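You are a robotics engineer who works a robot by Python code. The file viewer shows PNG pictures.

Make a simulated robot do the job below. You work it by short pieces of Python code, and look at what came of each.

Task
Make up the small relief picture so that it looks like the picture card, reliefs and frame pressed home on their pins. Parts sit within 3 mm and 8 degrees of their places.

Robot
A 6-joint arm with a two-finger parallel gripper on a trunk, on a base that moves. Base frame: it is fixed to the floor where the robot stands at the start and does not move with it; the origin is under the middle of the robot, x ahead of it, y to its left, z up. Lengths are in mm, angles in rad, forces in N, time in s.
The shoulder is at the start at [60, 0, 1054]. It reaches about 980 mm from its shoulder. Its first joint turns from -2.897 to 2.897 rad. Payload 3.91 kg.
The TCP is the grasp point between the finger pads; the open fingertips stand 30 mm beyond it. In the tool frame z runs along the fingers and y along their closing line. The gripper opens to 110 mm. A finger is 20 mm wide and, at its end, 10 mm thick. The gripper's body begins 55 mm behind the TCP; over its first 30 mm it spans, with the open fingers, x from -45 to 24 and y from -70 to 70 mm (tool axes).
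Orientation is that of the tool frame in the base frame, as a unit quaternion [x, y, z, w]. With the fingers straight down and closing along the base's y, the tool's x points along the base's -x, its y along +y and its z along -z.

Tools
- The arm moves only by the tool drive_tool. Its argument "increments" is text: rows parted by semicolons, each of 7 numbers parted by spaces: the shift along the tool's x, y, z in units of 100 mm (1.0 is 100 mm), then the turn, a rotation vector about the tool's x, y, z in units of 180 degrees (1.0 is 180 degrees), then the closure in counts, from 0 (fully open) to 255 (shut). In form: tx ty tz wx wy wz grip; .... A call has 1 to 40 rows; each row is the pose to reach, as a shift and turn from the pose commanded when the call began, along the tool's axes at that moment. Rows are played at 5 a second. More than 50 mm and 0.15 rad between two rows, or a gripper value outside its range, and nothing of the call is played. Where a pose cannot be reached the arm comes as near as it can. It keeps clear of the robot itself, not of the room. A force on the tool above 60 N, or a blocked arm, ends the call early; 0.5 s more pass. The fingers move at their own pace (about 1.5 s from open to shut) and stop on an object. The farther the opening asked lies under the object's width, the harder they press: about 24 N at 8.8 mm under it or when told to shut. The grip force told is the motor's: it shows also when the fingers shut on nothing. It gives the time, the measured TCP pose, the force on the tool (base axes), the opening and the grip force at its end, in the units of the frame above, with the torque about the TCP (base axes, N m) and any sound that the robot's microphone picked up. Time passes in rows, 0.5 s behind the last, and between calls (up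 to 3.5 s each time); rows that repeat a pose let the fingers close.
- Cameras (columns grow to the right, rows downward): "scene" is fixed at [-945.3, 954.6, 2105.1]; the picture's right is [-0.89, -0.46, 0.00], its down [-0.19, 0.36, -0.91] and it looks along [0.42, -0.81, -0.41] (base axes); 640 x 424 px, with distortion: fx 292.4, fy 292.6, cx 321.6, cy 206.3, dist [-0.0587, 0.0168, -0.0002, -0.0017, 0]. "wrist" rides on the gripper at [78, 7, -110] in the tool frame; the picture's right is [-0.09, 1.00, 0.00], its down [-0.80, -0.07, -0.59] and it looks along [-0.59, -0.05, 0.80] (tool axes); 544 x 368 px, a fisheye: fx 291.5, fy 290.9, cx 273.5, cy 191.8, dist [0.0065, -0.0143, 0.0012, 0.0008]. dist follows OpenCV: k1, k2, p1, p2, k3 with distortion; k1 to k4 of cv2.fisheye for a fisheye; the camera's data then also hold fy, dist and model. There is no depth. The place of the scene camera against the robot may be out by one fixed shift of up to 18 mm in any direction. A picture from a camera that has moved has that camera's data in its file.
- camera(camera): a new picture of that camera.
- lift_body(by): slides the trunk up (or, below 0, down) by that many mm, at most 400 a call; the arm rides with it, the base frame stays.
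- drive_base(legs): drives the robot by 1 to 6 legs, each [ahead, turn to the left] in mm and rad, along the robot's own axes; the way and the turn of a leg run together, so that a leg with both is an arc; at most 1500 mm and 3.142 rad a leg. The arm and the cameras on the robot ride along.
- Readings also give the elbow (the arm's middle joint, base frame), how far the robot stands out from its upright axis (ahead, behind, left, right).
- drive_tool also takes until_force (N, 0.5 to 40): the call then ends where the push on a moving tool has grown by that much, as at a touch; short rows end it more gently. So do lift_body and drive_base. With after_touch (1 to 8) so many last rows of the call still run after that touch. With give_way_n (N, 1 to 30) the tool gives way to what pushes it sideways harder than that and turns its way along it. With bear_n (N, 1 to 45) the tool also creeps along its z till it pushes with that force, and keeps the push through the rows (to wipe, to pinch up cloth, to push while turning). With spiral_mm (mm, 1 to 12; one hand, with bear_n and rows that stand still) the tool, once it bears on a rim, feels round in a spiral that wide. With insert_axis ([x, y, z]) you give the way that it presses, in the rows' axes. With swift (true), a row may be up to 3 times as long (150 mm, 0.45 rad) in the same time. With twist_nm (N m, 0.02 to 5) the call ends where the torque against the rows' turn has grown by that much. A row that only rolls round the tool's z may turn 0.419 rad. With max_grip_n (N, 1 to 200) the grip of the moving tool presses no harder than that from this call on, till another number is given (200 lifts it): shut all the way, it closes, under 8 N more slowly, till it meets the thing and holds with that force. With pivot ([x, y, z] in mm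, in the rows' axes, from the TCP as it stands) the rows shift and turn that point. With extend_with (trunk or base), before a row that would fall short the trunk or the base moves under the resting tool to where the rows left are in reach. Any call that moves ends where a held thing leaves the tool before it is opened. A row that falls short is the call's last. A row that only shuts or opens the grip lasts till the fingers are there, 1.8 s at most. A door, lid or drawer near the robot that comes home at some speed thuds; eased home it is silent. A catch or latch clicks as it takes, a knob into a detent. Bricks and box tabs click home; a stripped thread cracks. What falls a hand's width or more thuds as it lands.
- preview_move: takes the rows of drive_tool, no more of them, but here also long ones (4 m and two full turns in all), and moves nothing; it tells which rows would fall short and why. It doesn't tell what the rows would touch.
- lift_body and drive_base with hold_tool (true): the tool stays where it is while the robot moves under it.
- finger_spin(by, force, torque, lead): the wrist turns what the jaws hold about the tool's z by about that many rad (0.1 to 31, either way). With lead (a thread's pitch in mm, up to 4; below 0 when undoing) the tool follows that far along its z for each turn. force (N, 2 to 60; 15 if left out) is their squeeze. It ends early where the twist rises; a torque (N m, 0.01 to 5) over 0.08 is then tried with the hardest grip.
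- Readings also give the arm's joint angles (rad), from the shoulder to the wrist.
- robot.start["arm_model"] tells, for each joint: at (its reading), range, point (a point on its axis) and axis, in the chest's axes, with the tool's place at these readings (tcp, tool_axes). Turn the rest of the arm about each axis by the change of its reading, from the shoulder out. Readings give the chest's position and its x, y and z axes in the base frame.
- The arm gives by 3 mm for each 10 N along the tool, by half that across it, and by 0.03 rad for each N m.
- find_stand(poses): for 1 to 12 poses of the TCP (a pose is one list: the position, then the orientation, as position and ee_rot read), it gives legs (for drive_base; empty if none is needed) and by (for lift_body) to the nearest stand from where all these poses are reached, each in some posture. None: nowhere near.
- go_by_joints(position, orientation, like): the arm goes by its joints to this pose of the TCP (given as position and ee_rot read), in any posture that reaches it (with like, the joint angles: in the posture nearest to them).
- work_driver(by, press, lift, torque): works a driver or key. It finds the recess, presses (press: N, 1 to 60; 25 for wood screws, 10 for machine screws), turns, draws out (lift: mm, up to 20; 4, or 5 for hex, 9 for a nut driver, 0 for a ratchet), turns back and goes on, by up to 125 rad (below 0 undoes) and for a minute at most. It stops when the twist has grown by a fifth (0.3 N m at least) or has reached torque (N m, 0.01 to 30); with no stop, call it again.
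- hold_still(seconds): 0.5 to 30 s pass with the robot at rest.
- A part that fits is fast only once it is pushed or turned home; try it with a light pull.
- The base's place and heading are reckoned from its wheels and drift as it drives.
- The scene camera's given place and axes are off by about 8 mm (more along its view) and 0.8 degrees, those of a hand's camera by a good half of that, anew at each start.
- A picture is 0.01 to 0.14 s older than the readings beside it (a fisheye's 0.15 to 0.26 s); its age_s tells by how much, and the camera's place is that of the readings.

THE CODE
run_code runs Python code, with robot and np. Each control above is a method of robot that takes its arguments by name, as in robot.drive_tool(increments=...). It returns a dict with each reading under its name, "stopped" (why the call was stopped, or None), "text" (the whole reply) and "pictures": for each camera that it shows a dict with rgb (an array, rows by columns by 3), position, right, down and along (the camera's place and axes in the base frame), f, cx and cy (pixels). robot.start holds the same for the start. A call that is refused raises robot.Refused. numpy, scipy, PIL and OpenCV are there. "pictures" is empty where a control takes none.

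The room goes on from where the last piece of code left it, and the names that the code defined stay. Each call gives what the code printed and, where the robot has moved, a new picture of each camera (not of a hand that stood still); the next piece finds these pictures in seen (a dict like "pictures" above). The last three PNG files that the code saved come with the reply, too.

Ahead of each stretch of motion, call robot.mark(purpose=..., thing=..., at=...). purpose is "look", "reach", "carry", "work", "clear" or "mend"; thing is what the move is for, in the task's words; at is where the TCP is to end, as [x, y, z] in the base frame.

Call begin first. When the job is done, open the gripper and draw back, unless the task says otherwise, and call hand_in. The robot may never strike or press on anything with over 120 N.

Request:
begin()

```text
The code runs in /workdir/runs/start0.
time: 0.0
position: [320.9, -353.0, 1049.6]
ee_rot: [0.0, 1.0, 0.0, -0.001]
wrist_force: [0.7, -1.4, 0.3]
wrist_torque: [0.04, 0.01, -0.01]
width: 110.1
grip_force: 0.1
joint angles: [0.935, 0.201, 0.0, 1.993, 0.0, 0.949, -0.935]
elbow: [128.2, -94.1, 1435.0]
trunk travel left (down, up): [-479.0, 131.0]
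robot x, y, heading: [-0.6, -0.6, -0.001]
stands out: [378.0, 260.0, 263.0, 423.0]
chest position: [0.1, -0.6, 1053.8]
chest axes: [[1.0, 0.0, 0.0], [0.0, 1.0, 0.0], [0.0, 0.0, 1.0]]
at 0 s; pictures: scene, wrist
```

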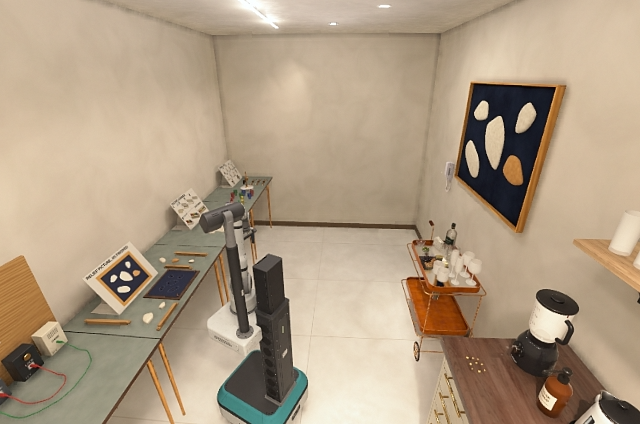

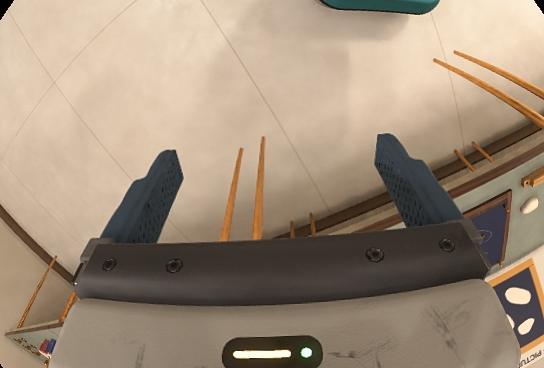

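```python
from PIL import Image
import cv2
s=robot.start
for k,v in s.items():
    if k!='pictures': print(k, v)
for c,p in s['pictures'].items():
    print(c,{k:v for k,v in p.items() if k!='rgb'})
im=s['pictures']['scene']['rgb']
Image.fromarray(im[220:350,60:240]).resize((1260,910),Image.LANCZOS).save('a.png')
Image.fromarray(s['pictures']['wrist']['rgb']).resize((1088,736),Image.LANCZOS).save('b.png')
```

```text
stopped None
text time: 0.0
position: [320.9, -353.0, 1049.6]
ee_rot: [0.0, 1.0, 0.0, -0.001]
wrist_force: [0.7, -1.4, 0.3]
wrist_torque: [0.04, 0.01, -0.01]
width: 110.1
grip_force: 0.1
joint angles: [0.935, 0.201, 0.0, 1.993, 0.0, 0.949, -0.935]
elbow: [128.2, -94.1, 1435.0]
trunk travel left (down, up): [-479.0, 131.0]
robot x, y, heading: [-0.6, -0.6, -0.001]
stands out: [378.0, 260.0, 263.0, 423.0]
chest position: [0.1, -0.6, 1053.8]
chest axes: [[1.0, 0.0, 0.0], [0.0, 1.0, 0.0], [0.0, 0.0, 1.0]]
time 0.0
position [320.9, -353.0, 1049.6]
ee_rot [0.0, 1.0, 0.0, -0.001]
wrist_force [0.7, -1.4, 0.3]
wrist_torque [0.04, 0.01, -0.01]
width 110.1
grip_force 0.1
joint angles [0.935, 0.201, 0.0, 1.993, 0.0, 0.949, -0.935]
elbow [128.2, -94.1, 1435.0]
trunk travel left (down, up) [-479.0, 131.0]
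robot x, y, heading [-0.6, -0.6, -0.001]
stands out [378.0, 260.0, 263.0, 423.0]
chest position [0.1, -0.6, 1053.8]
chest axes [[1.0, 0.0, 0.0], [0.0, 1.0, 0.0], [0.0, 0.0, 1.0]]
arm_model {'at': [0.93532, 0.19984, 0.0, 1.99299, 0.0, 0.94876, -0.93515], 'range': [[-2.86234, 2.86234], [-1.46608, 2.05949], [0.0, 0.0], [0.03491, 2.56563], [-2.86234, 2.86234], [-2.00713, 2.00713], [-3.00197, 3.00197]], 'point': [[60.0, 0.0, -159.8], [60.0, 0.0, 0.2], [74.1, -19.2, 117.8], [129.1, -93.7, 384.7], [199.3, -188.9, 346.4], [320.6, -353.4, 199.8], [320.6, -353.4, 129.8]], 'axis': [[0.0, 0.0, -1.0], [0.8047, 0.5936, 0.0], [0.0, 0.0, 0.0], [0.8047, 0.5936, 0.0], [0.4824, -0.654, -0.5827], [0.8047, 0.5936, 0.0], [0.0, 0.0, -1.0]], 'slides': [False, False, False, False, False, False, False], 'tcp': [320.6, -353.4, -5.2], 'tool_axes': [[-1.0, 0.0, 0.0], [0.0, 1.0, 0.0], [0.0, 0.0, -1.0]]}
scene {'position': array([-945.3,  954.6, 2105.1]), 'right': array([-0.8875, -0.4609,  0.    ]), 'down': array([-0.1876,  0.3613, -0.9134]), 'along': array([ 0.421 , -0.8106, -0.4071]), 'f': 292.4, 'cx': 321.6, 'cy': 206.3, 'fy': 292.6, 'dist': array([-0.0587,  0.0168, -0.0002, -0.0017,  0.    ]), 'model': 'radial', 'age_s': 0.039}
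wrist {'position': array([ 242.9, -347.1, 1157.8]), 'right': array([8.740e-02, 9.961e-01, 3.000e-04]), 'down': array([ 0.801 , -0.0705,  0.5944]), 'along': array([ 0.5922, -0.0518, -0.8042]), 'f': 291.5, 'cx': 273.5, 'cy': 191.8, 'fy': 290.9, 'dist': array([ 0.0065, -0.0143,  0.0012,  0.0008]), 'model': 'fisheye', 'age_s': 0.184}
at 0 s; pictures: a.png, b.png
```

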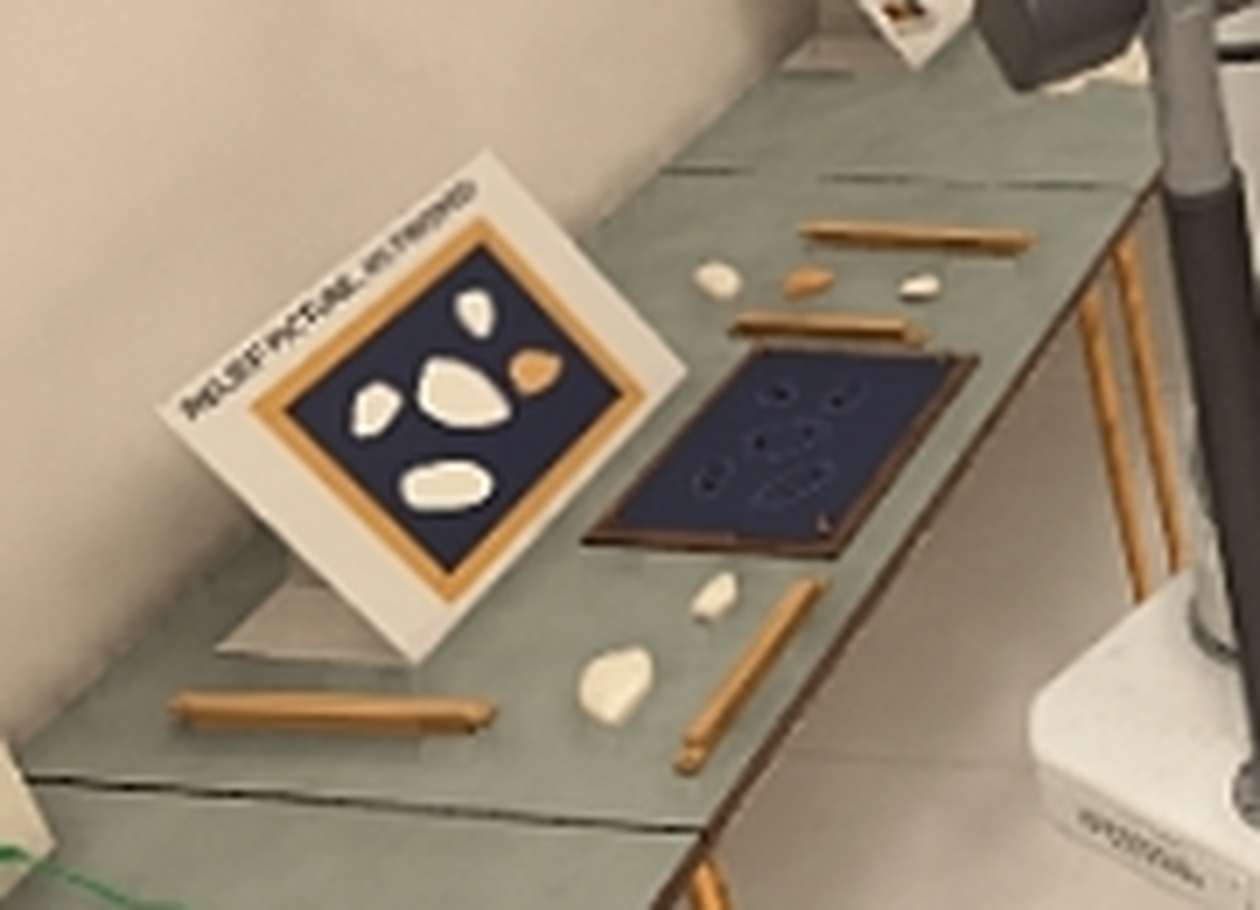

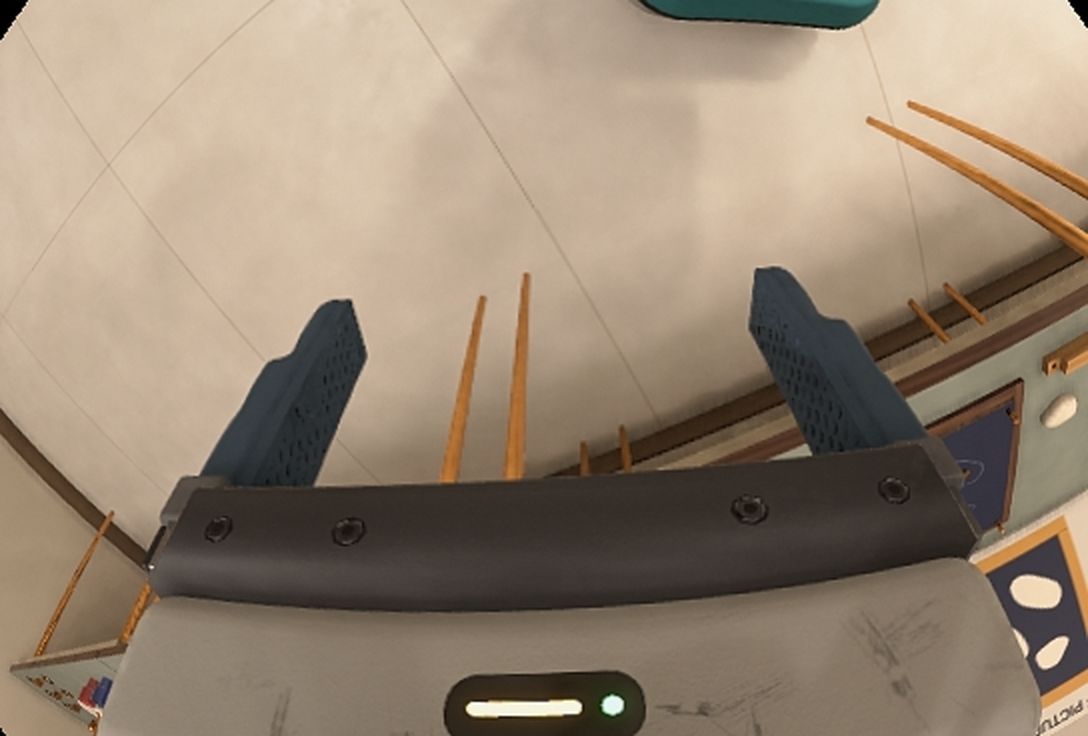

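```python
from scipy.spatial.transform import Rotation as Rot
def Kof(p): return np.array([[p['f'],0,p['cx']],[0,p['fy'],p['cy']],[0,0,1.]])
def Rof(p): return np.array([p['right'],p['down'],p['along']]).T
def rays(p,uv):
    uv=np.array(uv,float).reshape(-1,1,2)
    if p['model']=='fisheye': n=cv2.fisheye.undistortPoints(uv,Kof(p),np.array(p['dist'],float)).reshape(-1,2)
    else: n=cv2.undistortPoints(uv,Kof(p),np.array(p['dist'],float)).reshape(-1,2)
    d=np.c_[n,np.ones(len(n))]@Rof(p).T
    return d/np.linalg.norm(d,axis=1)[:,None]
def onz(p,uv,z):
    d=rays(p,uv); o=np.array(p['position'])
    return o+d*((z-o[2])/d[:,2])[:,None]
def proj(p,P):
    P=np.array(P,float).reshape(-1,3); c=(P-p['position'])@Rof(p)
    if p['model']=='fisheye':
        r=np.hypot(c[:,0],c[:,1]); th=np.arctan2(r,c[:,2]); k=p['dist']
        td=th*(1+k[0]*th**2+k[1]*th**4+k[2]*th**6+k[3]*th**8)
        sc=td/np.maximum(r,1e-9)
        return np.c_[p['f']*c[:,0]*sc+p['cx'],p['fy']*c[:,1]*sc+p['cy']]
    x=c[:,0]/c[:,2];y=c[:,1]/c[:,2];k=p['dist'];r2=x*x+y*y
    f=1+k[0]*r2+k[1]*r2**2+k[4]*r2**3
    xd=x*f+2*k[2]*x*y+k[3]*(r2+2*x*x); yd=y*f+k[2]*(r2+2*y*y)+2*k[3]*x*y
    return np.c_[p['f']*xd+p['cx'],p['fy']*yd+p['cy']]
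def tri(obs):
    A=np.zeros((3,3));b=np.zeros(3)
    for p,uv in obs:
        d=rays(p,uv)[0];M=np.eye(3)-np.outer(d,d);A+=M;b+=M@p['position']
    X=np.linalg.solve(A,b)
    return X,[np.round(proj(p,X)[0]-uv,1) for p,uv in obs]
np.set_printoptions(precision=2,suppress=True,linewidth=150)
S0=s['pictures']['scene'];W0=s['pictures']['wrist']
sc=lambda x,y:np.array([(x+.5)/7-.5+60,(y+.5)/7-.5+220])
wc=lambda x,y:np.array([(x+.5)/2-.5,(y+.5)/2-.5])
print(tri([(S0,sc(835,555)),(W0,wc(1022,380))]))
print(tri([(S0,sc(715,597)),(W0,wc(1059,410))]))
print(tri([(S0,sc(447,486)),(W0,wc(1036,592))]))
print(tri([(S0,sc(375,409)),(W0,wc(1052,652))]))
for z in (720,750):
  print(z)
  for n,q in dict(b1=(835,555),b2=(583,542),b3=(757,347),b4=(978,357),r1=(715,597),r2=(617,685),r3=(717,280),r4=(808,282),r5=(920,287),f1a=(820,582),f1b=(685,768),f2a=(172,708),f2b=(495,715),f3a=(730,328),f3b=(925,333),f4a=(802,232),f4b=(1032,243),c1=(415,665),c2=(688,370),t1=(705,830),t2=(1155,188),t3=(25,778)).items():
    print(n,onz(S0,sc(*q),z)[0])
```

```text
(array([538.54,  91.38, 805.42]), [array([0. , 0.1]), array([0. , 0.2])])
(array([586.87, 181.25, 805.75]), [array([0.1, 0.1]), array([0. , 0.4])])
(array([843.68, 252.88, 883.5 ]), [array([-0.1, -0.2]), array([-0. , -0.5])])
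(array([885.64, 270.  , 964.91]), [array([-0., -0.]), array([-0. , -0.1])])
720
b1 [636.83  34.46 720.  ]
b2 [874.97 143.64 720.  ]
b3 [1005.39 -154.1   720.  ]
b4 [ 767.6  -261.32  720.  ]
r1 [689.37 129.88 720.  ]
r2 [667.38 247.25 720.  ]
r3 [1165.68 -219.05  720.  ]
r4 [1064.95 -268.68  720.  ]
r5 [ 937.59 -325.49  720.  ]
f1a [617.63  67.15 720.  ]
f1b [525.24 279.44 720.  ]
f2a [997.82 461.96 720.  ]
f2b [730.74 323.55 720.  ]
f3a [1065.28 -163.14  720.  ]
f3b [ 857.53 -264.44  720.  ]
f4a [1165.09 -337.87  720.  ]
f4b [ 892.24 -456.3   720.  ]
c1 [855.9  323.16 720.  ]
c2 [1036.43  -88.47  720.  ]
t1 [450.35 314.3  720.  ]
t2 [ 850.48 -622.04  720.  ]
t3 [1022.47  567.3   720.  ]
750
b1 [602.57  54.39 750.  ]
b2 [835.54 161.21 750.  ]
b3 [ 963.14 -130.09  750.  ]
b4 [ 730.5  -234.99  750.  ]
r1 [653.97 147.74 750.  ]
r2 [632.45 262.57 750.  ]
r3 [1119.96 -193.63  750.  ]
r4 [1021.41 -242.19  750.  ]
r5 [ 896.81 -297.77  750.  ]
f1a [583.78  86.37 750.  ]
f1b [493.39 294.06 750.  ]
f2a [955.74 472.63 750.  ]
f2b [694.44 337.22 750.  ]
f3a [1021.73 -138.93  750.  ]
f3b [ 818.48 -238.04  750.  ]
f4a [1119.38 -309.88  750.  ]
f4b [ 852.45 -425.74  750.  ]
c1 [816.89 336.84 750.  ]
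c2 [993.51 -65.88 750.  ]
t1 [420.12 328.17 750.  ]
t2 [ 811.59 -587.89  750.  ]
t3 [979.85 575.69 750.  ]
at 0 s; pictures: none, as the robot has not moved
```

```python
ang=np.radians(23.5)
U=np.array([np.cos(ang),np.sin(ang),0]);V=np.array([-np.sin(ang),np.cos(ang),0]);Z=np.array([0,0,1.])
def T(u,v,z): return u*U+v*V+z*Z
def toT(P): P=np.array(P); return np.stack([P@U,P@V,P@Z],-1)
def ortho(p,u0,u1,v0,v1,z,s=1.0,grid=50,img=None):
    # picture: up = +u, left = +v
    us=u1-(np.arange(int((u1-u0)*s))+.5)/s; vs=v1-(np.arange(int((v1-v0)*s))+.5)/s
    uu,vv=np.meshgrid(us,vs,indexing='ij')
    P=uu[...,None]*U+vv[...,None]*V+z*Z
    q=proj(p,P.reshape(-1,3)).reshape(uu.shape+(2,)).astype(np.float32)
    o=cv2.remap(p['rgb'] if img is None else img,q[...,0],q[...,1],cv2.INTER_CUBIC)
    if grid:
        o=o.copy()
        for u in np.arange(np.ceil(u0/grid)*grid,u1,grid):
            y=int((u1-u)*s); cv2.putText(o,str(int(u)),(2,y+4),0,.4,(255,255,0),1)
            for v in np.arange(np.ceil(v0/grid)*grid,v1,grid):
                x=int((v1-v)*s); cv2.drawMarker(o,(x,y),(0,255,255),0,5,1)
        for v in np.arange(np.ceil(v0/grid)*grid,v1,grid):
            x=int((v1-v)*s); cv2.putText(o,str(int(v)),(x-12,12),0,.4,(255,255,0),1)
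    return o
def save(a,n): Image.fromarray(a).save(n)
ims=[robot.camera(camera='scene')['pictures']['scene']['rgb'].astype(float) for i in range(6)]
Savg=np.clip(np.mean(ims,0),0,255).astype(np.uint8)
save(ortho(S0,400,1150,-900,250,805,1.1,img=Savg),'a.png')
Image.fromarray(Savg[232:322,75:165]).resize((1080,1080),Image.BICUBIC).save('b.png')
Image.fromarray(Savg[70:240,440:580]).resize((840,1020),Image.BICUBIC).save('c.png')
```

```text
at 0 s; pictures: a.png, b.png, c.png
```

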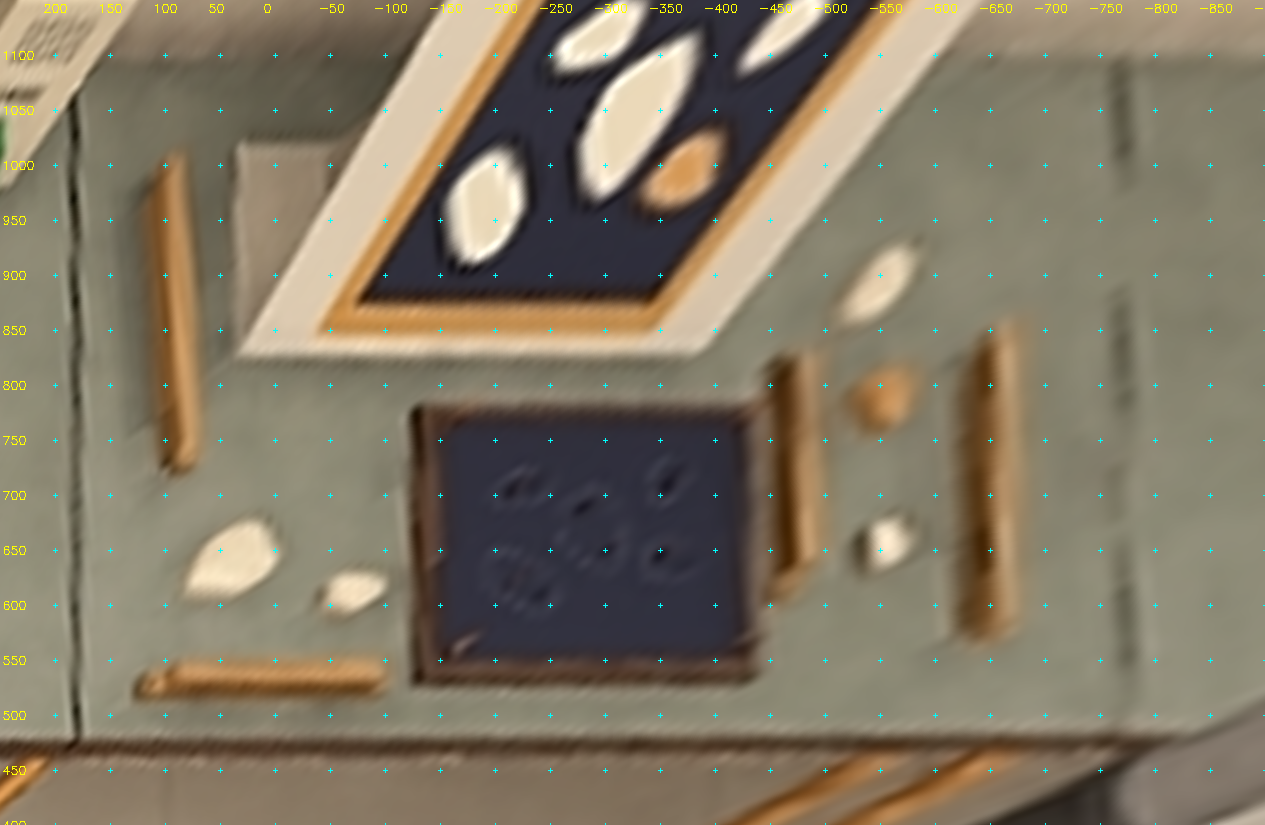

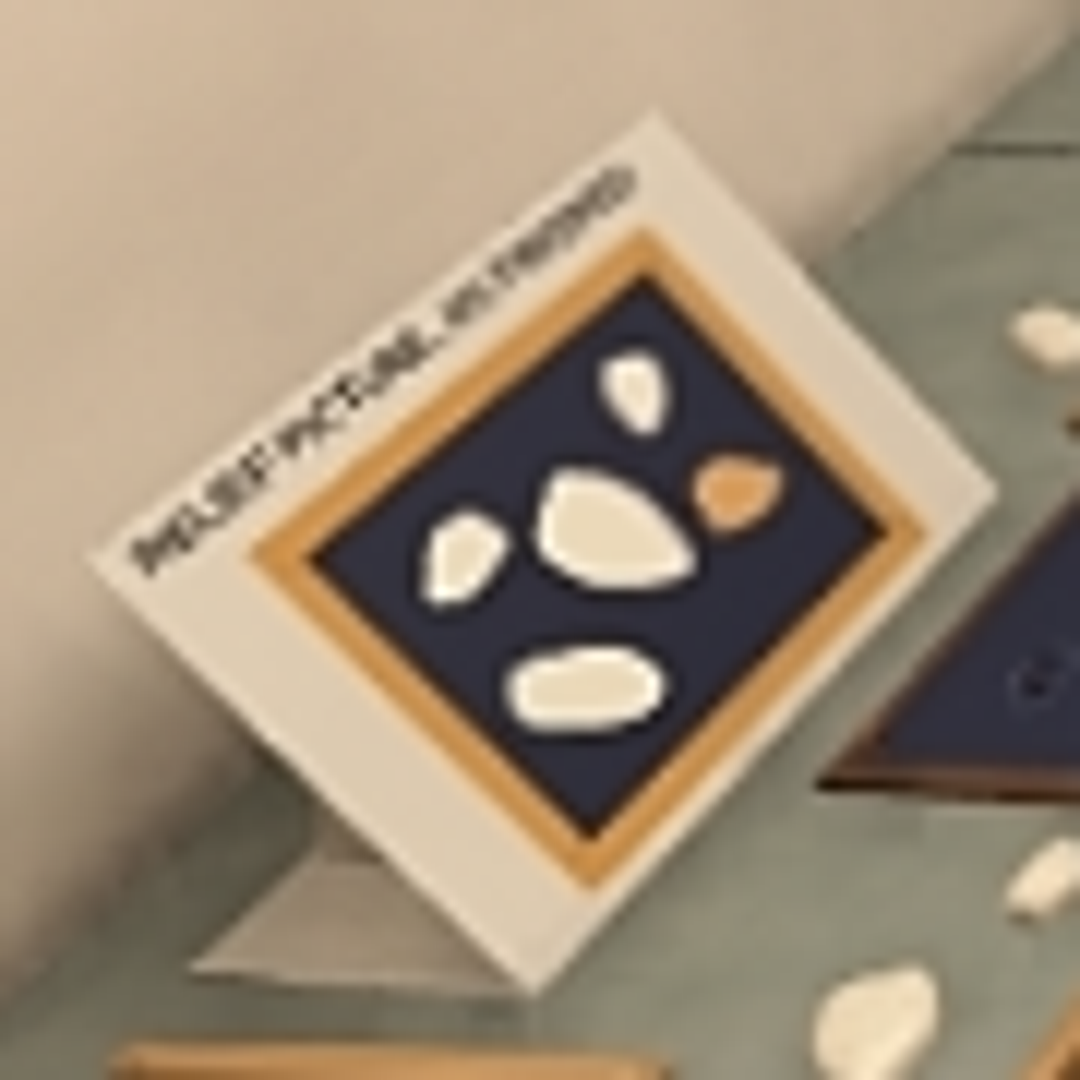

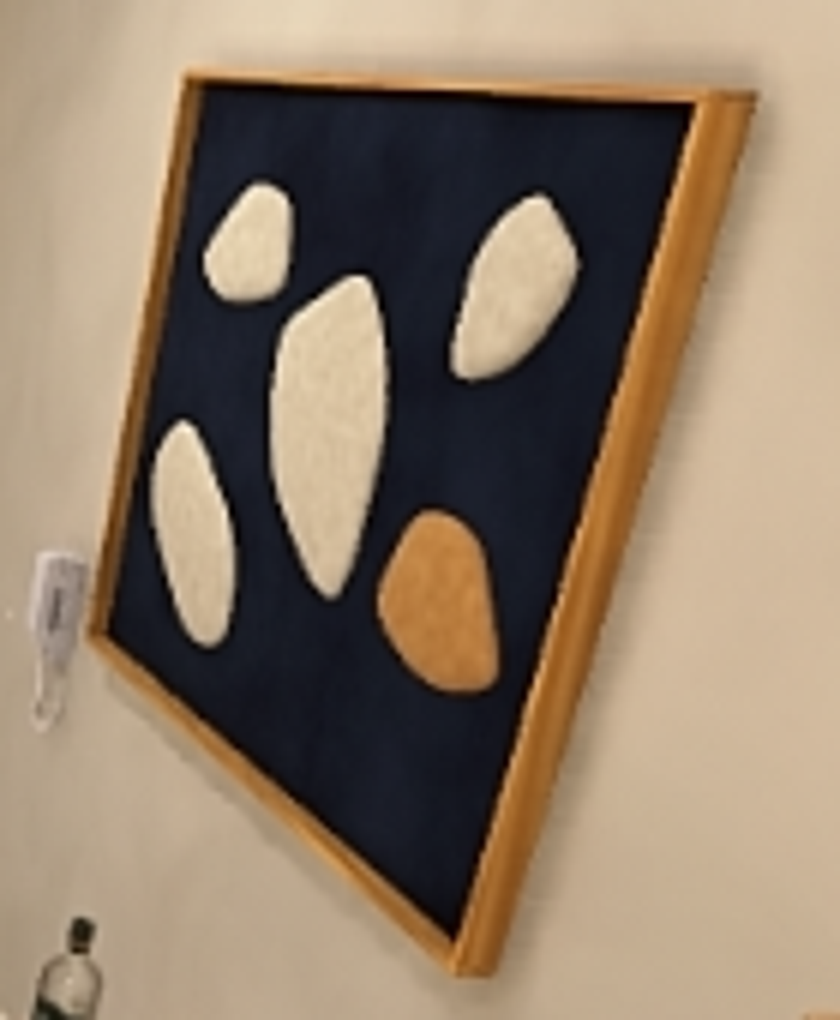

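```python
cc=lambda x,y:[(x+.5)/12-.5+75,(y+.5)/12-.5+232]
src=np.float32([cc(247,553),cc(647,226),cc(928,533),cc(592,892)])
dst=np.float32([[60,60],[60+900,60],[960,60+720],[60,780]])
H=cv2.getPerspectiveTransform(src,dst)
save(cv2.warpPerspective(Savg,H,(1020,840),flags=cv2.INTER_CUBIC),'a.png')
Image.fromarray(Savg[190:424,120:340]).resize((1100,1170),Image.BICUBIC).save('b.png')
def Rdown(yaw):  # yaw relative to the table frame
    return Rot.from_euler('z',ang+yaw)*Rot.from_quat([0,1,0,0])
poses=[list(T(u,v,830))+list(Rdown(0).as_quat()) for u,v in [(865,90),(535,10),(640,40),(890,-550),(710,-655),(540,-280),(770,-280)]]
print(robot.find_stand(poses=poses))
```

```text
{'stopped': None, 'text': 'legs: [[300.0, 0.0]]\nby: -200.0', 'legs': [[300.0, 0.0]], 'by': -200.0, 'pictures': {}}
at 0 s; pictures: scene, wrist, a.png, b.png
```

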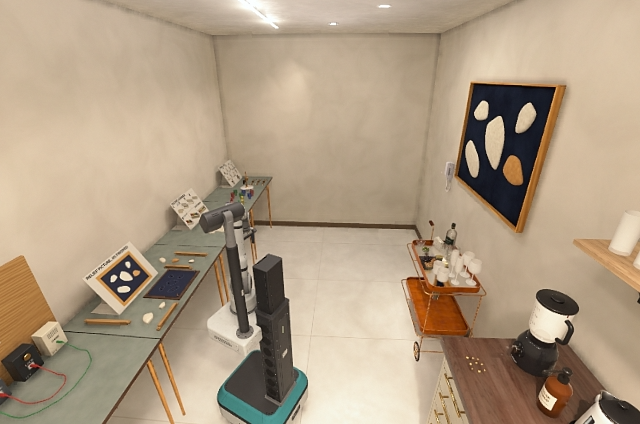

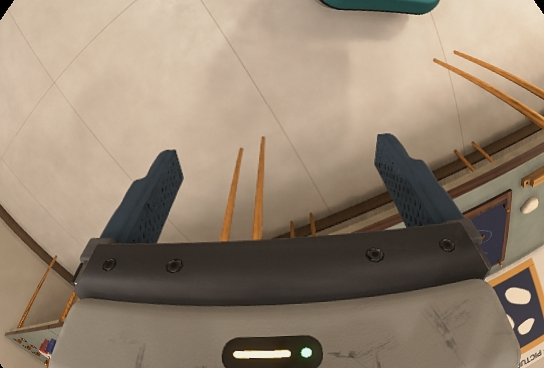

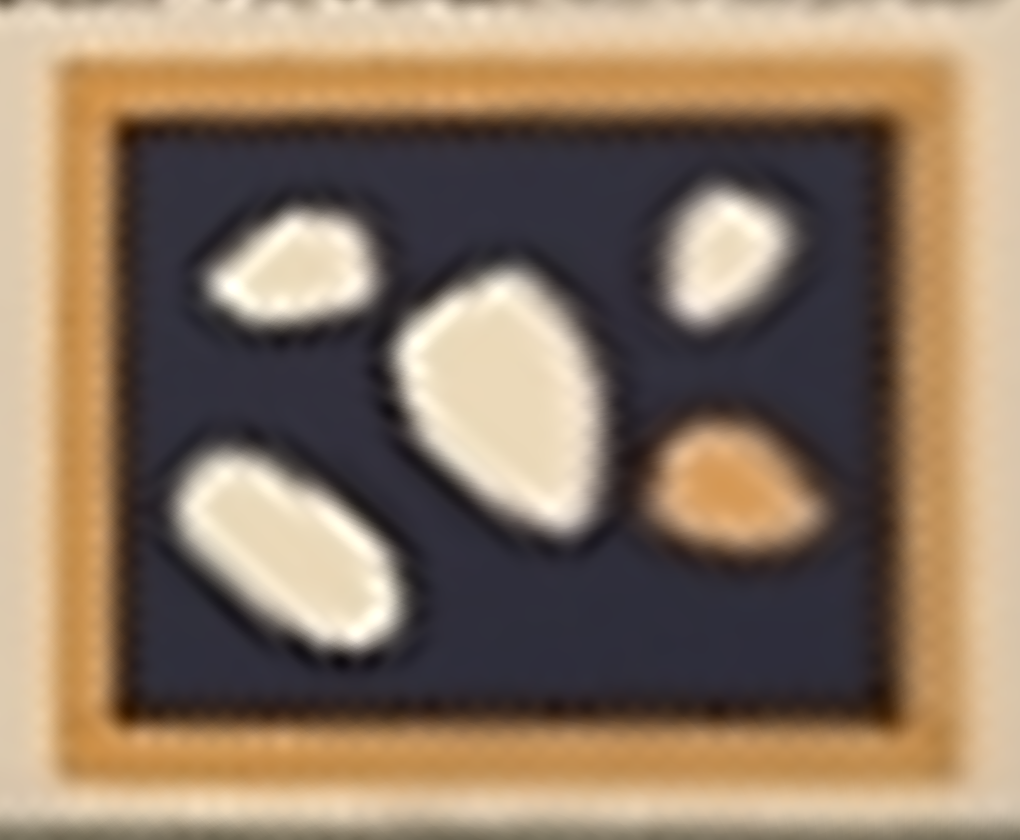

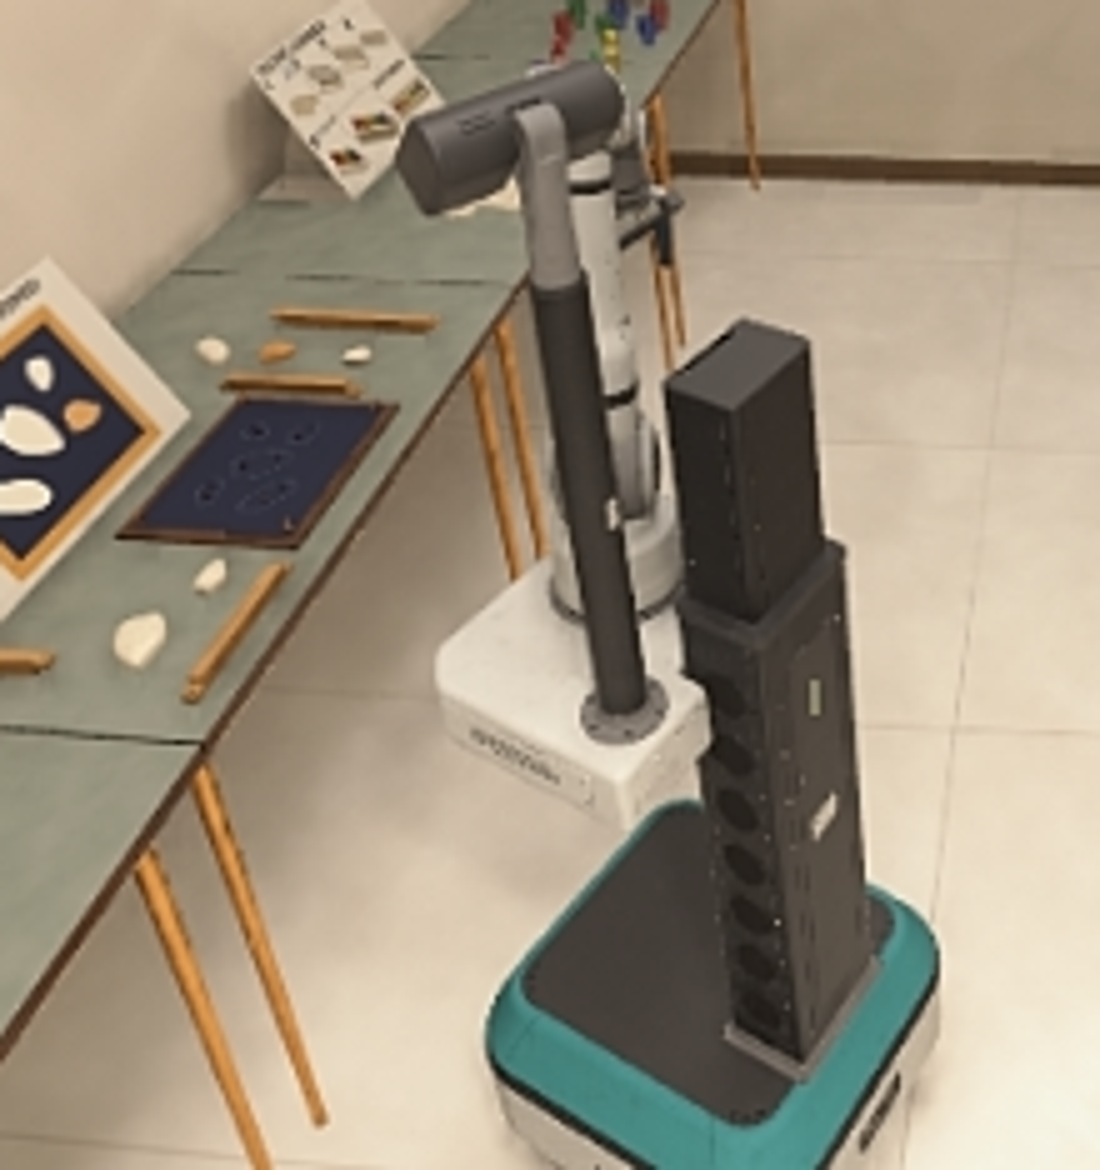

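```python
bc=lambda x,y:[(x+.5)/5-.5+120,(y+.5)/5-.5+190]
for z in (894,860,840):
    print(z,onz(S0,[bc(435,668),bc(625,780),bc(622,712),bc(612,590),bc(550,560)],z))
print(proj(S0,[[60,0,894],[60,0,860],[60,0,1054]]), bc(612,590))
def simlegs(legs,n=20):
    x=y=h=0;out=[]
    for d,t in legs:
        for i in range(n):
            h+=t/n/2;x+=d/n*np.cos(h);y+=d/n*np.sin(h);h+=t/n/2;out.append((x,y,h))
    return np.array(out)
from scipy.optimize import least_squares
tg=T(175,-225,0)
for d1 in (0,60,100,140):
    r=least_squares(lambda p:simlegs([[d1,p[0]],[p[1],ang-p[0]]])[-1,:2]-tg[:2],[-1,150])
    path=simlegs([[d1,r.x[0]],[r.x[1],ang-r.x[0]]])
    cu=[(np.array([x,y,0])+Rot.from_euler('z',h).apply([190,240,0]))@U for x,y,h in path]
    print(d1,r.x,max(cu))
```

```text
894 [[ 142.87  207.59  894.  ]
 [-136.08  223.04  894.  ]
 [ -76.14  157.94  894.  ]
 [  53.37   25.17  894.  ]
 [ 151.72   21.67  894.  ]]
860 [[ 173.42  186.62  860.  ]
 [-113.37  202.51  860.  ]
 [ -51.74  135.57  860.  ]
 [  81.41   -0.92  860.  ]
 [ 182.52   -4.52  860.  ]]
840 [[ 191.39  174.29  840.  ]
 [-100.    190.42  840.  ]
 [ -37.39  122.42  840.  ]
 [  97.9   -16.27  840.  ]
 [ 200.64  -19.92  840.  ]]
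[[244.02 304.49]
 [244.68 308.92]
 [240.75 282.54]] [242.0, 307.6]
0 [ -1.41 328.41] 373.9906665678451
60 [ -1.33 262.05] 384.95432467122765
100 [ -1.28 217.84] 394.87239410108884
140 [ -1.22 173.64] 407.04538830029315
at 0 s; pictures: none, as the robot has not moved
```

```python
r=least_squares(lambda p:simlegs([[40,p[0]],[p[1],0],[70,ang-p[0]]])[-1,:2]-tg[:2],[-.6,150])
legs=[[40,round(r.x[0],3)],[round(r.x[1],1),0],[70,round(ang-r.x[0],3)]]
legs=[[float(a),float(b)] for a,b in legs]
path=simlegs(legs)
print(legs,max((np.array([x,y,0])+Rot.from_euler('z',h).apply([170,215,0]))@U for x,y,h in path))
end=tg+Rot.from_euler('z',ang).apply([321,-353,1050])
robot.mark(purpose='reach',thing='the small relief picture and its parts',at=[float(x) for x in end])
last=robot.drive_base(legs=legs)
print(last['text'])
```

```text
[[40.0, -0.665], [186.8, 0.0], [70.0, 1.075]] 401.62757852007365
time: 6.8
position: [689.3, -357.7, 1047.4]
ee_rot: [-0.194, 0.981, 0.0, 0.0]
wrist_force: [0.1, 0.3, -1.2]
wrist_torque: [-0.01, -0.02, -0.02]
width: 110.1
grip_force: 0.1
joint angles: [0.935, 0.201, 0.0, 1.99, 0.0, 0.953, -0.935]
elbow: [413.0, -190.6, 1436.6]
trunk travel left (down, up): [-479.0, 131.0]
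robot x, y, heading: [254.2, -157.1, 0.394]
stands out: [378.0, 260.0, 263.0, 424.0]
chest position: [257.3, -153.5, 1054.2]
chest axes: [[0.9243, 0.3817, -0.0004], [-0.3817, 0.9243, 0.0002], [0.0004, -0.0001, 1.0]]
at 7 s; pictures: scene, wrist
```

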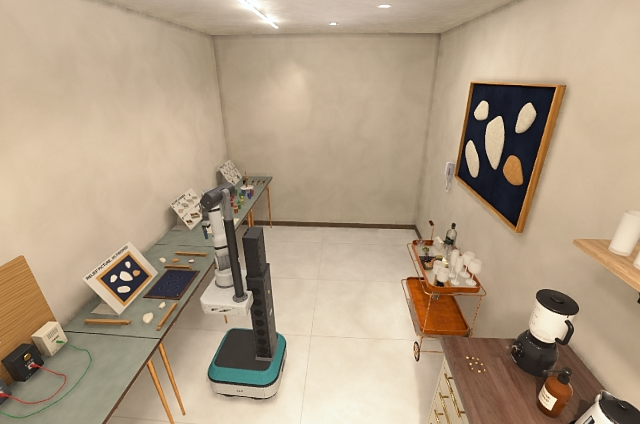

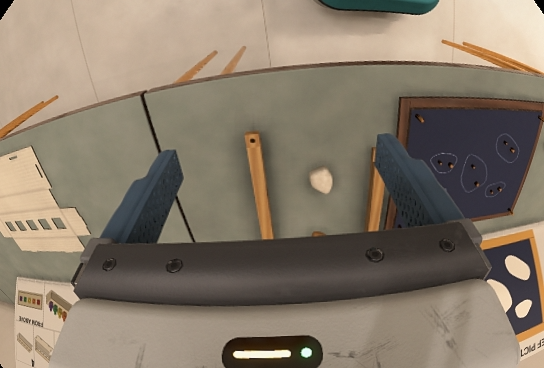

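```python
VIEWS={}
def snap(name,n=5):
    rs=[robot.camera(camera='wrist') for i in range(n)]
    ps=[r['pictures']['wrist'] for r in rs]
    p=dict(ps[-1]); p['rgb']=np.clip(np.round(np.mean([q['rgb'].astype(float) for q in ps],0)),0,255).astype(np.uint8)
    p['spread']=np.ptp([q['position'] for q in ps],axis=0)
    p['tcp']=np.array(last['position']);p['q']=np.array(last['ee_rot']);p['joints']=last['joint angles'];p['width']=last['width']
    VIEWS[name]=p
    return p
r=robot.camera(camera='wrist');print({k:v for k,v in r.items() if k!='pictures'})
W1=snap('w1')
print({k:v for k,v in W1.items() if k!='rgb'})
def zoom(p,x0,y0,x1,y1,k,name,rot=False):
    im=p['rgb'] if isinstance(p,dict) else p
    o=cv2.resize(im[y0:y1,x0:x1],None,fx=k,fy=k,interpolation=cv2.INTER_CUBIC)
    if rot:o=o[::-1,::-1].copy()
    save(o,name)
zoom(W1,360,80,544,260,6,'a.png')
save(ortho(W1,450,850,-750,-100,805,2),'b.png')
```

```text
{'stopped': None, 'text': 'taken', 'taken': ''}
{'position': array([ 614.4, -380.8, 1159. ]), 'right': array([-0.3 ,  0.95,  0.  ]), 'down': array([0.77, 0.24, 0.59]), 'along': array([ 0.57,  0.18, -0.81]), 'f': 291.5, 'cx': 273.5, 'cy': 191.8, 'fy': 290.9, 'dist': array([ 0.01, -0.01,  0.  ,  0.  ]), 'model': 'fisheye', 'age_s': 0.205, 'spread': array([0., 0., 0.]), 'tcp': array([ 689.3, -357.7, 1047.4]), 'q': array([-0.19,  0.98,  0.  ,  0.  ]), 'joints': [0.935, 0.201, 0.0, 1.99, 0.0, 0.953, -0.935], 'width': 110.1}
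at 7 s; pictures: a.png, b.png
```

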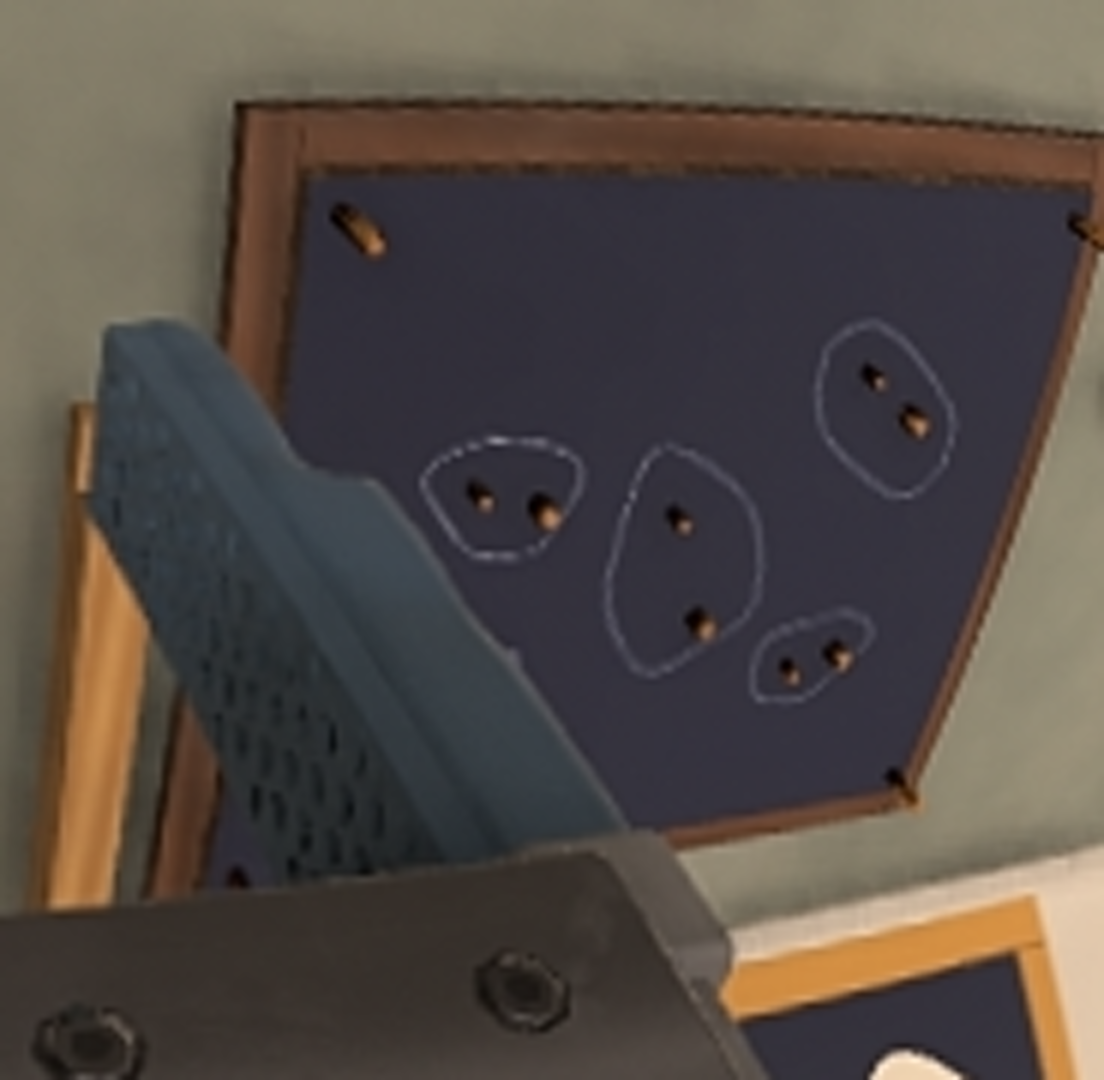

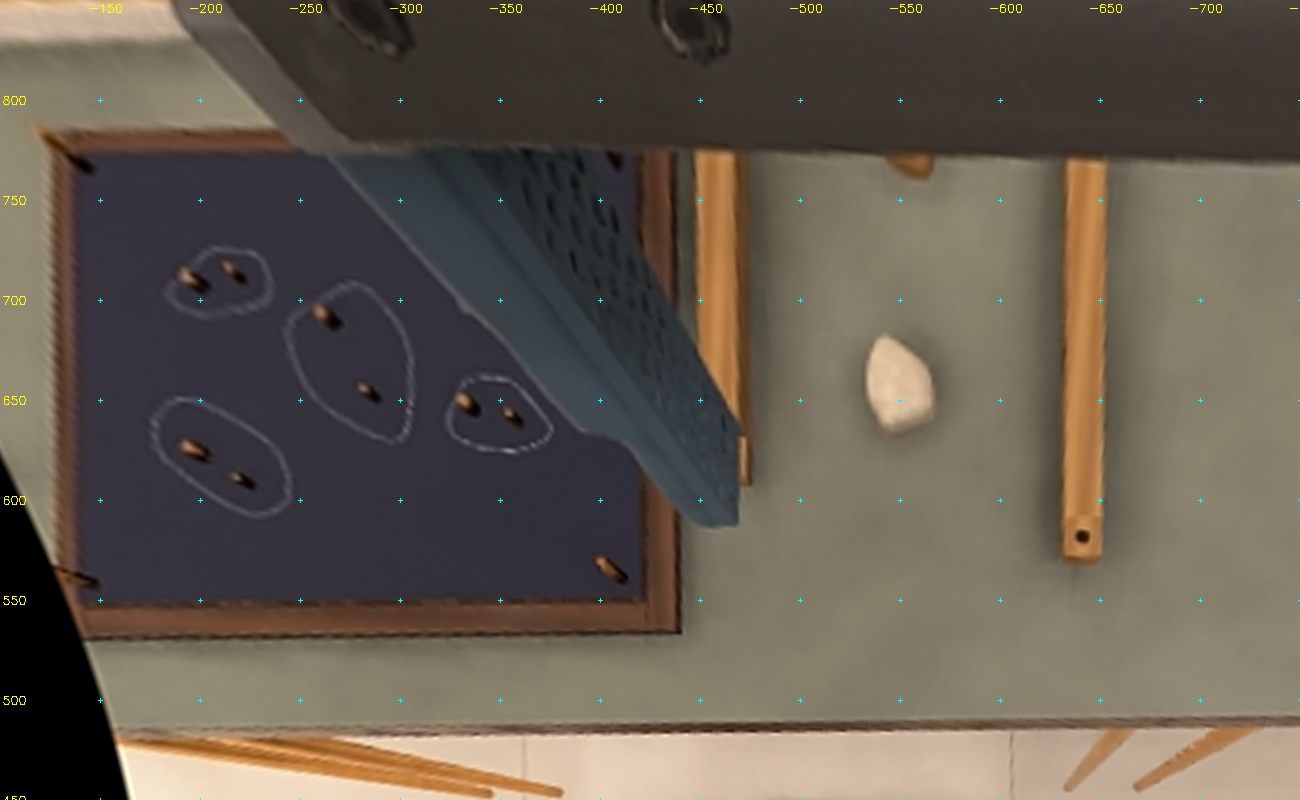

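```python
LOG=[]
CMD={'p':np.array([689.3,-357.7,1048.5]),'R':Rot.from_euler('z',0.3915)*Rot.from_quat([0,1,0,0]),'g':0.0}
def yaw_of(R):
    y=R.apply([0,1,0]); a=np.arctan2(-y[0],y[1])-ang
    return a
CMD['yaw']=yaw_of(CMD['R'])
def g_of(w): return float(np.clip(255*(1-w/110.),0,255))
def rows_text(poses):
    out=[];R0=CMD['R'];p0=CMD['p']
    for p,R,g in poses:
        t=R0.inv().apply(p-p0)/100; w=(R0.inv()*R).as_rotvec()/np.pi
        out.append(' '.join('%.5f'%x for x in list(t)+list(w))+' %d'%round(g))
    return '; '.join(out)
def plan(way,yaw=None,width=None,step=36.,rstep=0.135,yawspan=(0,1),gspan=(0,.8),nmin=2):
    # way: control points (table frame) of a Bezier curve from the present pose
    P=np.array([CMD['p']]+[T(*w) for w in way]); t=np.linspace(0,1,400)
    from math import comb
    n=len(P)-1; C=sum(comb(n,i)*(t**i*(1-t)**(n-i))[:,None]*P[i] for i in range(n+1))
    L=np.r_[0,np.cumsum(np.linalg.norm(np.diff(C,axis=0),axis=1))]+t*1e-6
    y0=CMD['yaw']; y1=y0 if yaw is None else np.radians(yaw)
    g0=CMD['g']; g1=g0 if width is None else g_of(width)
    for N in range(nmin,80):
        k=np.arange(N); v=np.minimum(1,np.minimum((k+1)/2.5,(N-k)/3.)); f=np.cumsum(v)/v.sum()
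        pts=np.c_[[np.interp(f*L[-1],L,C[:,i]) for i in range(3)]].T
        ys=y0+(y1-y0)*np.clip((f-yawspan[0])/(yawspan[1]-yawspan[0]),0,1)
        if np.max(np.diff(np.r_[0,f]))*L[-1]<=step and np.max(np.abs(np.diff(np.r_[y0,ys])))<=rstep: break
    gs=g0+(g1-g0)*np.clip((f-gspan[0])/(gspan[1]-gspan[0]),0,1)
    return [(p,Rot.from_euler('z',y-y0)*CMD['R'],g) for p,y,g in zip(pts,ys,gs)],y1
def show(r):
    R=Rot.from_quat(r['ee_rot'])
    print('t',r['time'],'pos',toT(r['position']),'cmd',toT(CMD['p']),'yaw %.2f cmd %.2f'%(np.degrees(yaw_of(R)),np.degrees(CMD['yaw'])),'tilt',np.degrees(toT(R.apply([0,0,1]))[:2]),'F',toT(r['wrist_force']),'M',toT(r['wrist_torque']),'w',r['width'],r['grip_force'],'stop',r['stopped'])
    known={'time','position','ee_rot','wrist_force','wrist_torque','width','grip_force','joint angles','elbow','trunk travel left (down, up)','robot x, y, heading','stands out','chest position','chest axes','text','stopped','pictures'}
    ex={k:v for k,v in r.items() if k not in known}
    print('   j',r['joint angles'],'trunk',r['trunk travel left (down, up)'],ex if ex else '')
def play(poses,y1=None,**kw):
    global last
    last=robot.drive_tool(increments=rows_text(poses),**kw)
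    CMD['p'],CMD['R'],CMD['g']=poses[-1]
    if y1 is not None: CMD['yaw']=y1
    LOG.append((dict(CMD),{k:v for k,v in last.items() if k!='pictures'},{k:v for k,v in last['pictures'].get('wrist',{}).items() if k!='rgb'}))
    show(last); return last
def go(way,yaw=None,width=None,kw={},**k):
    poses,y1=plan(way,yaw,width,**k); return play(poses,y1,**kw)
def mark(purpose,thing,at): robot.mark(purpose=purpose,thing=thing,at=[float(round(x,1)) for x in T(*at)])
_snap=snap
def snap(name,n=5):
    p=_snap(name,n); p['cmd']=dict(CMD); return p
poses,y1=plan([(620,-545,1000)],-80,64)
print(len(poses),robot.preview_move(increments=rows_text(poses))['text'])
mark('reach','small white relief (upper right)',(658,-550,835))
play(poses,y1)
W2=snap('w2')
save(ortho(W2,520,960,-750,-400,803,2.5),'a.png')
```

```text
13 every row is in reach
t 9.8 pos [ 618.82 -543.97  998.9 ] cmd [ 620. -545. 1000.] yaw -79.96 cmd -80.00 tilt [-0.25 -0.05] F [-0.18  0.08  0.  ] M [-0.   -0.01  0.03] w 63.5 0.1 stop None
   j [0.644, 0.37, 0.0, 1.895, -0.003, 0.878, 0.733] trunk [-479.0, 131.0] {"joints allow a turn about the tool's z of": [2.269, -3.665]}
at 10 s; pictures: scene, wrist, a.png
```

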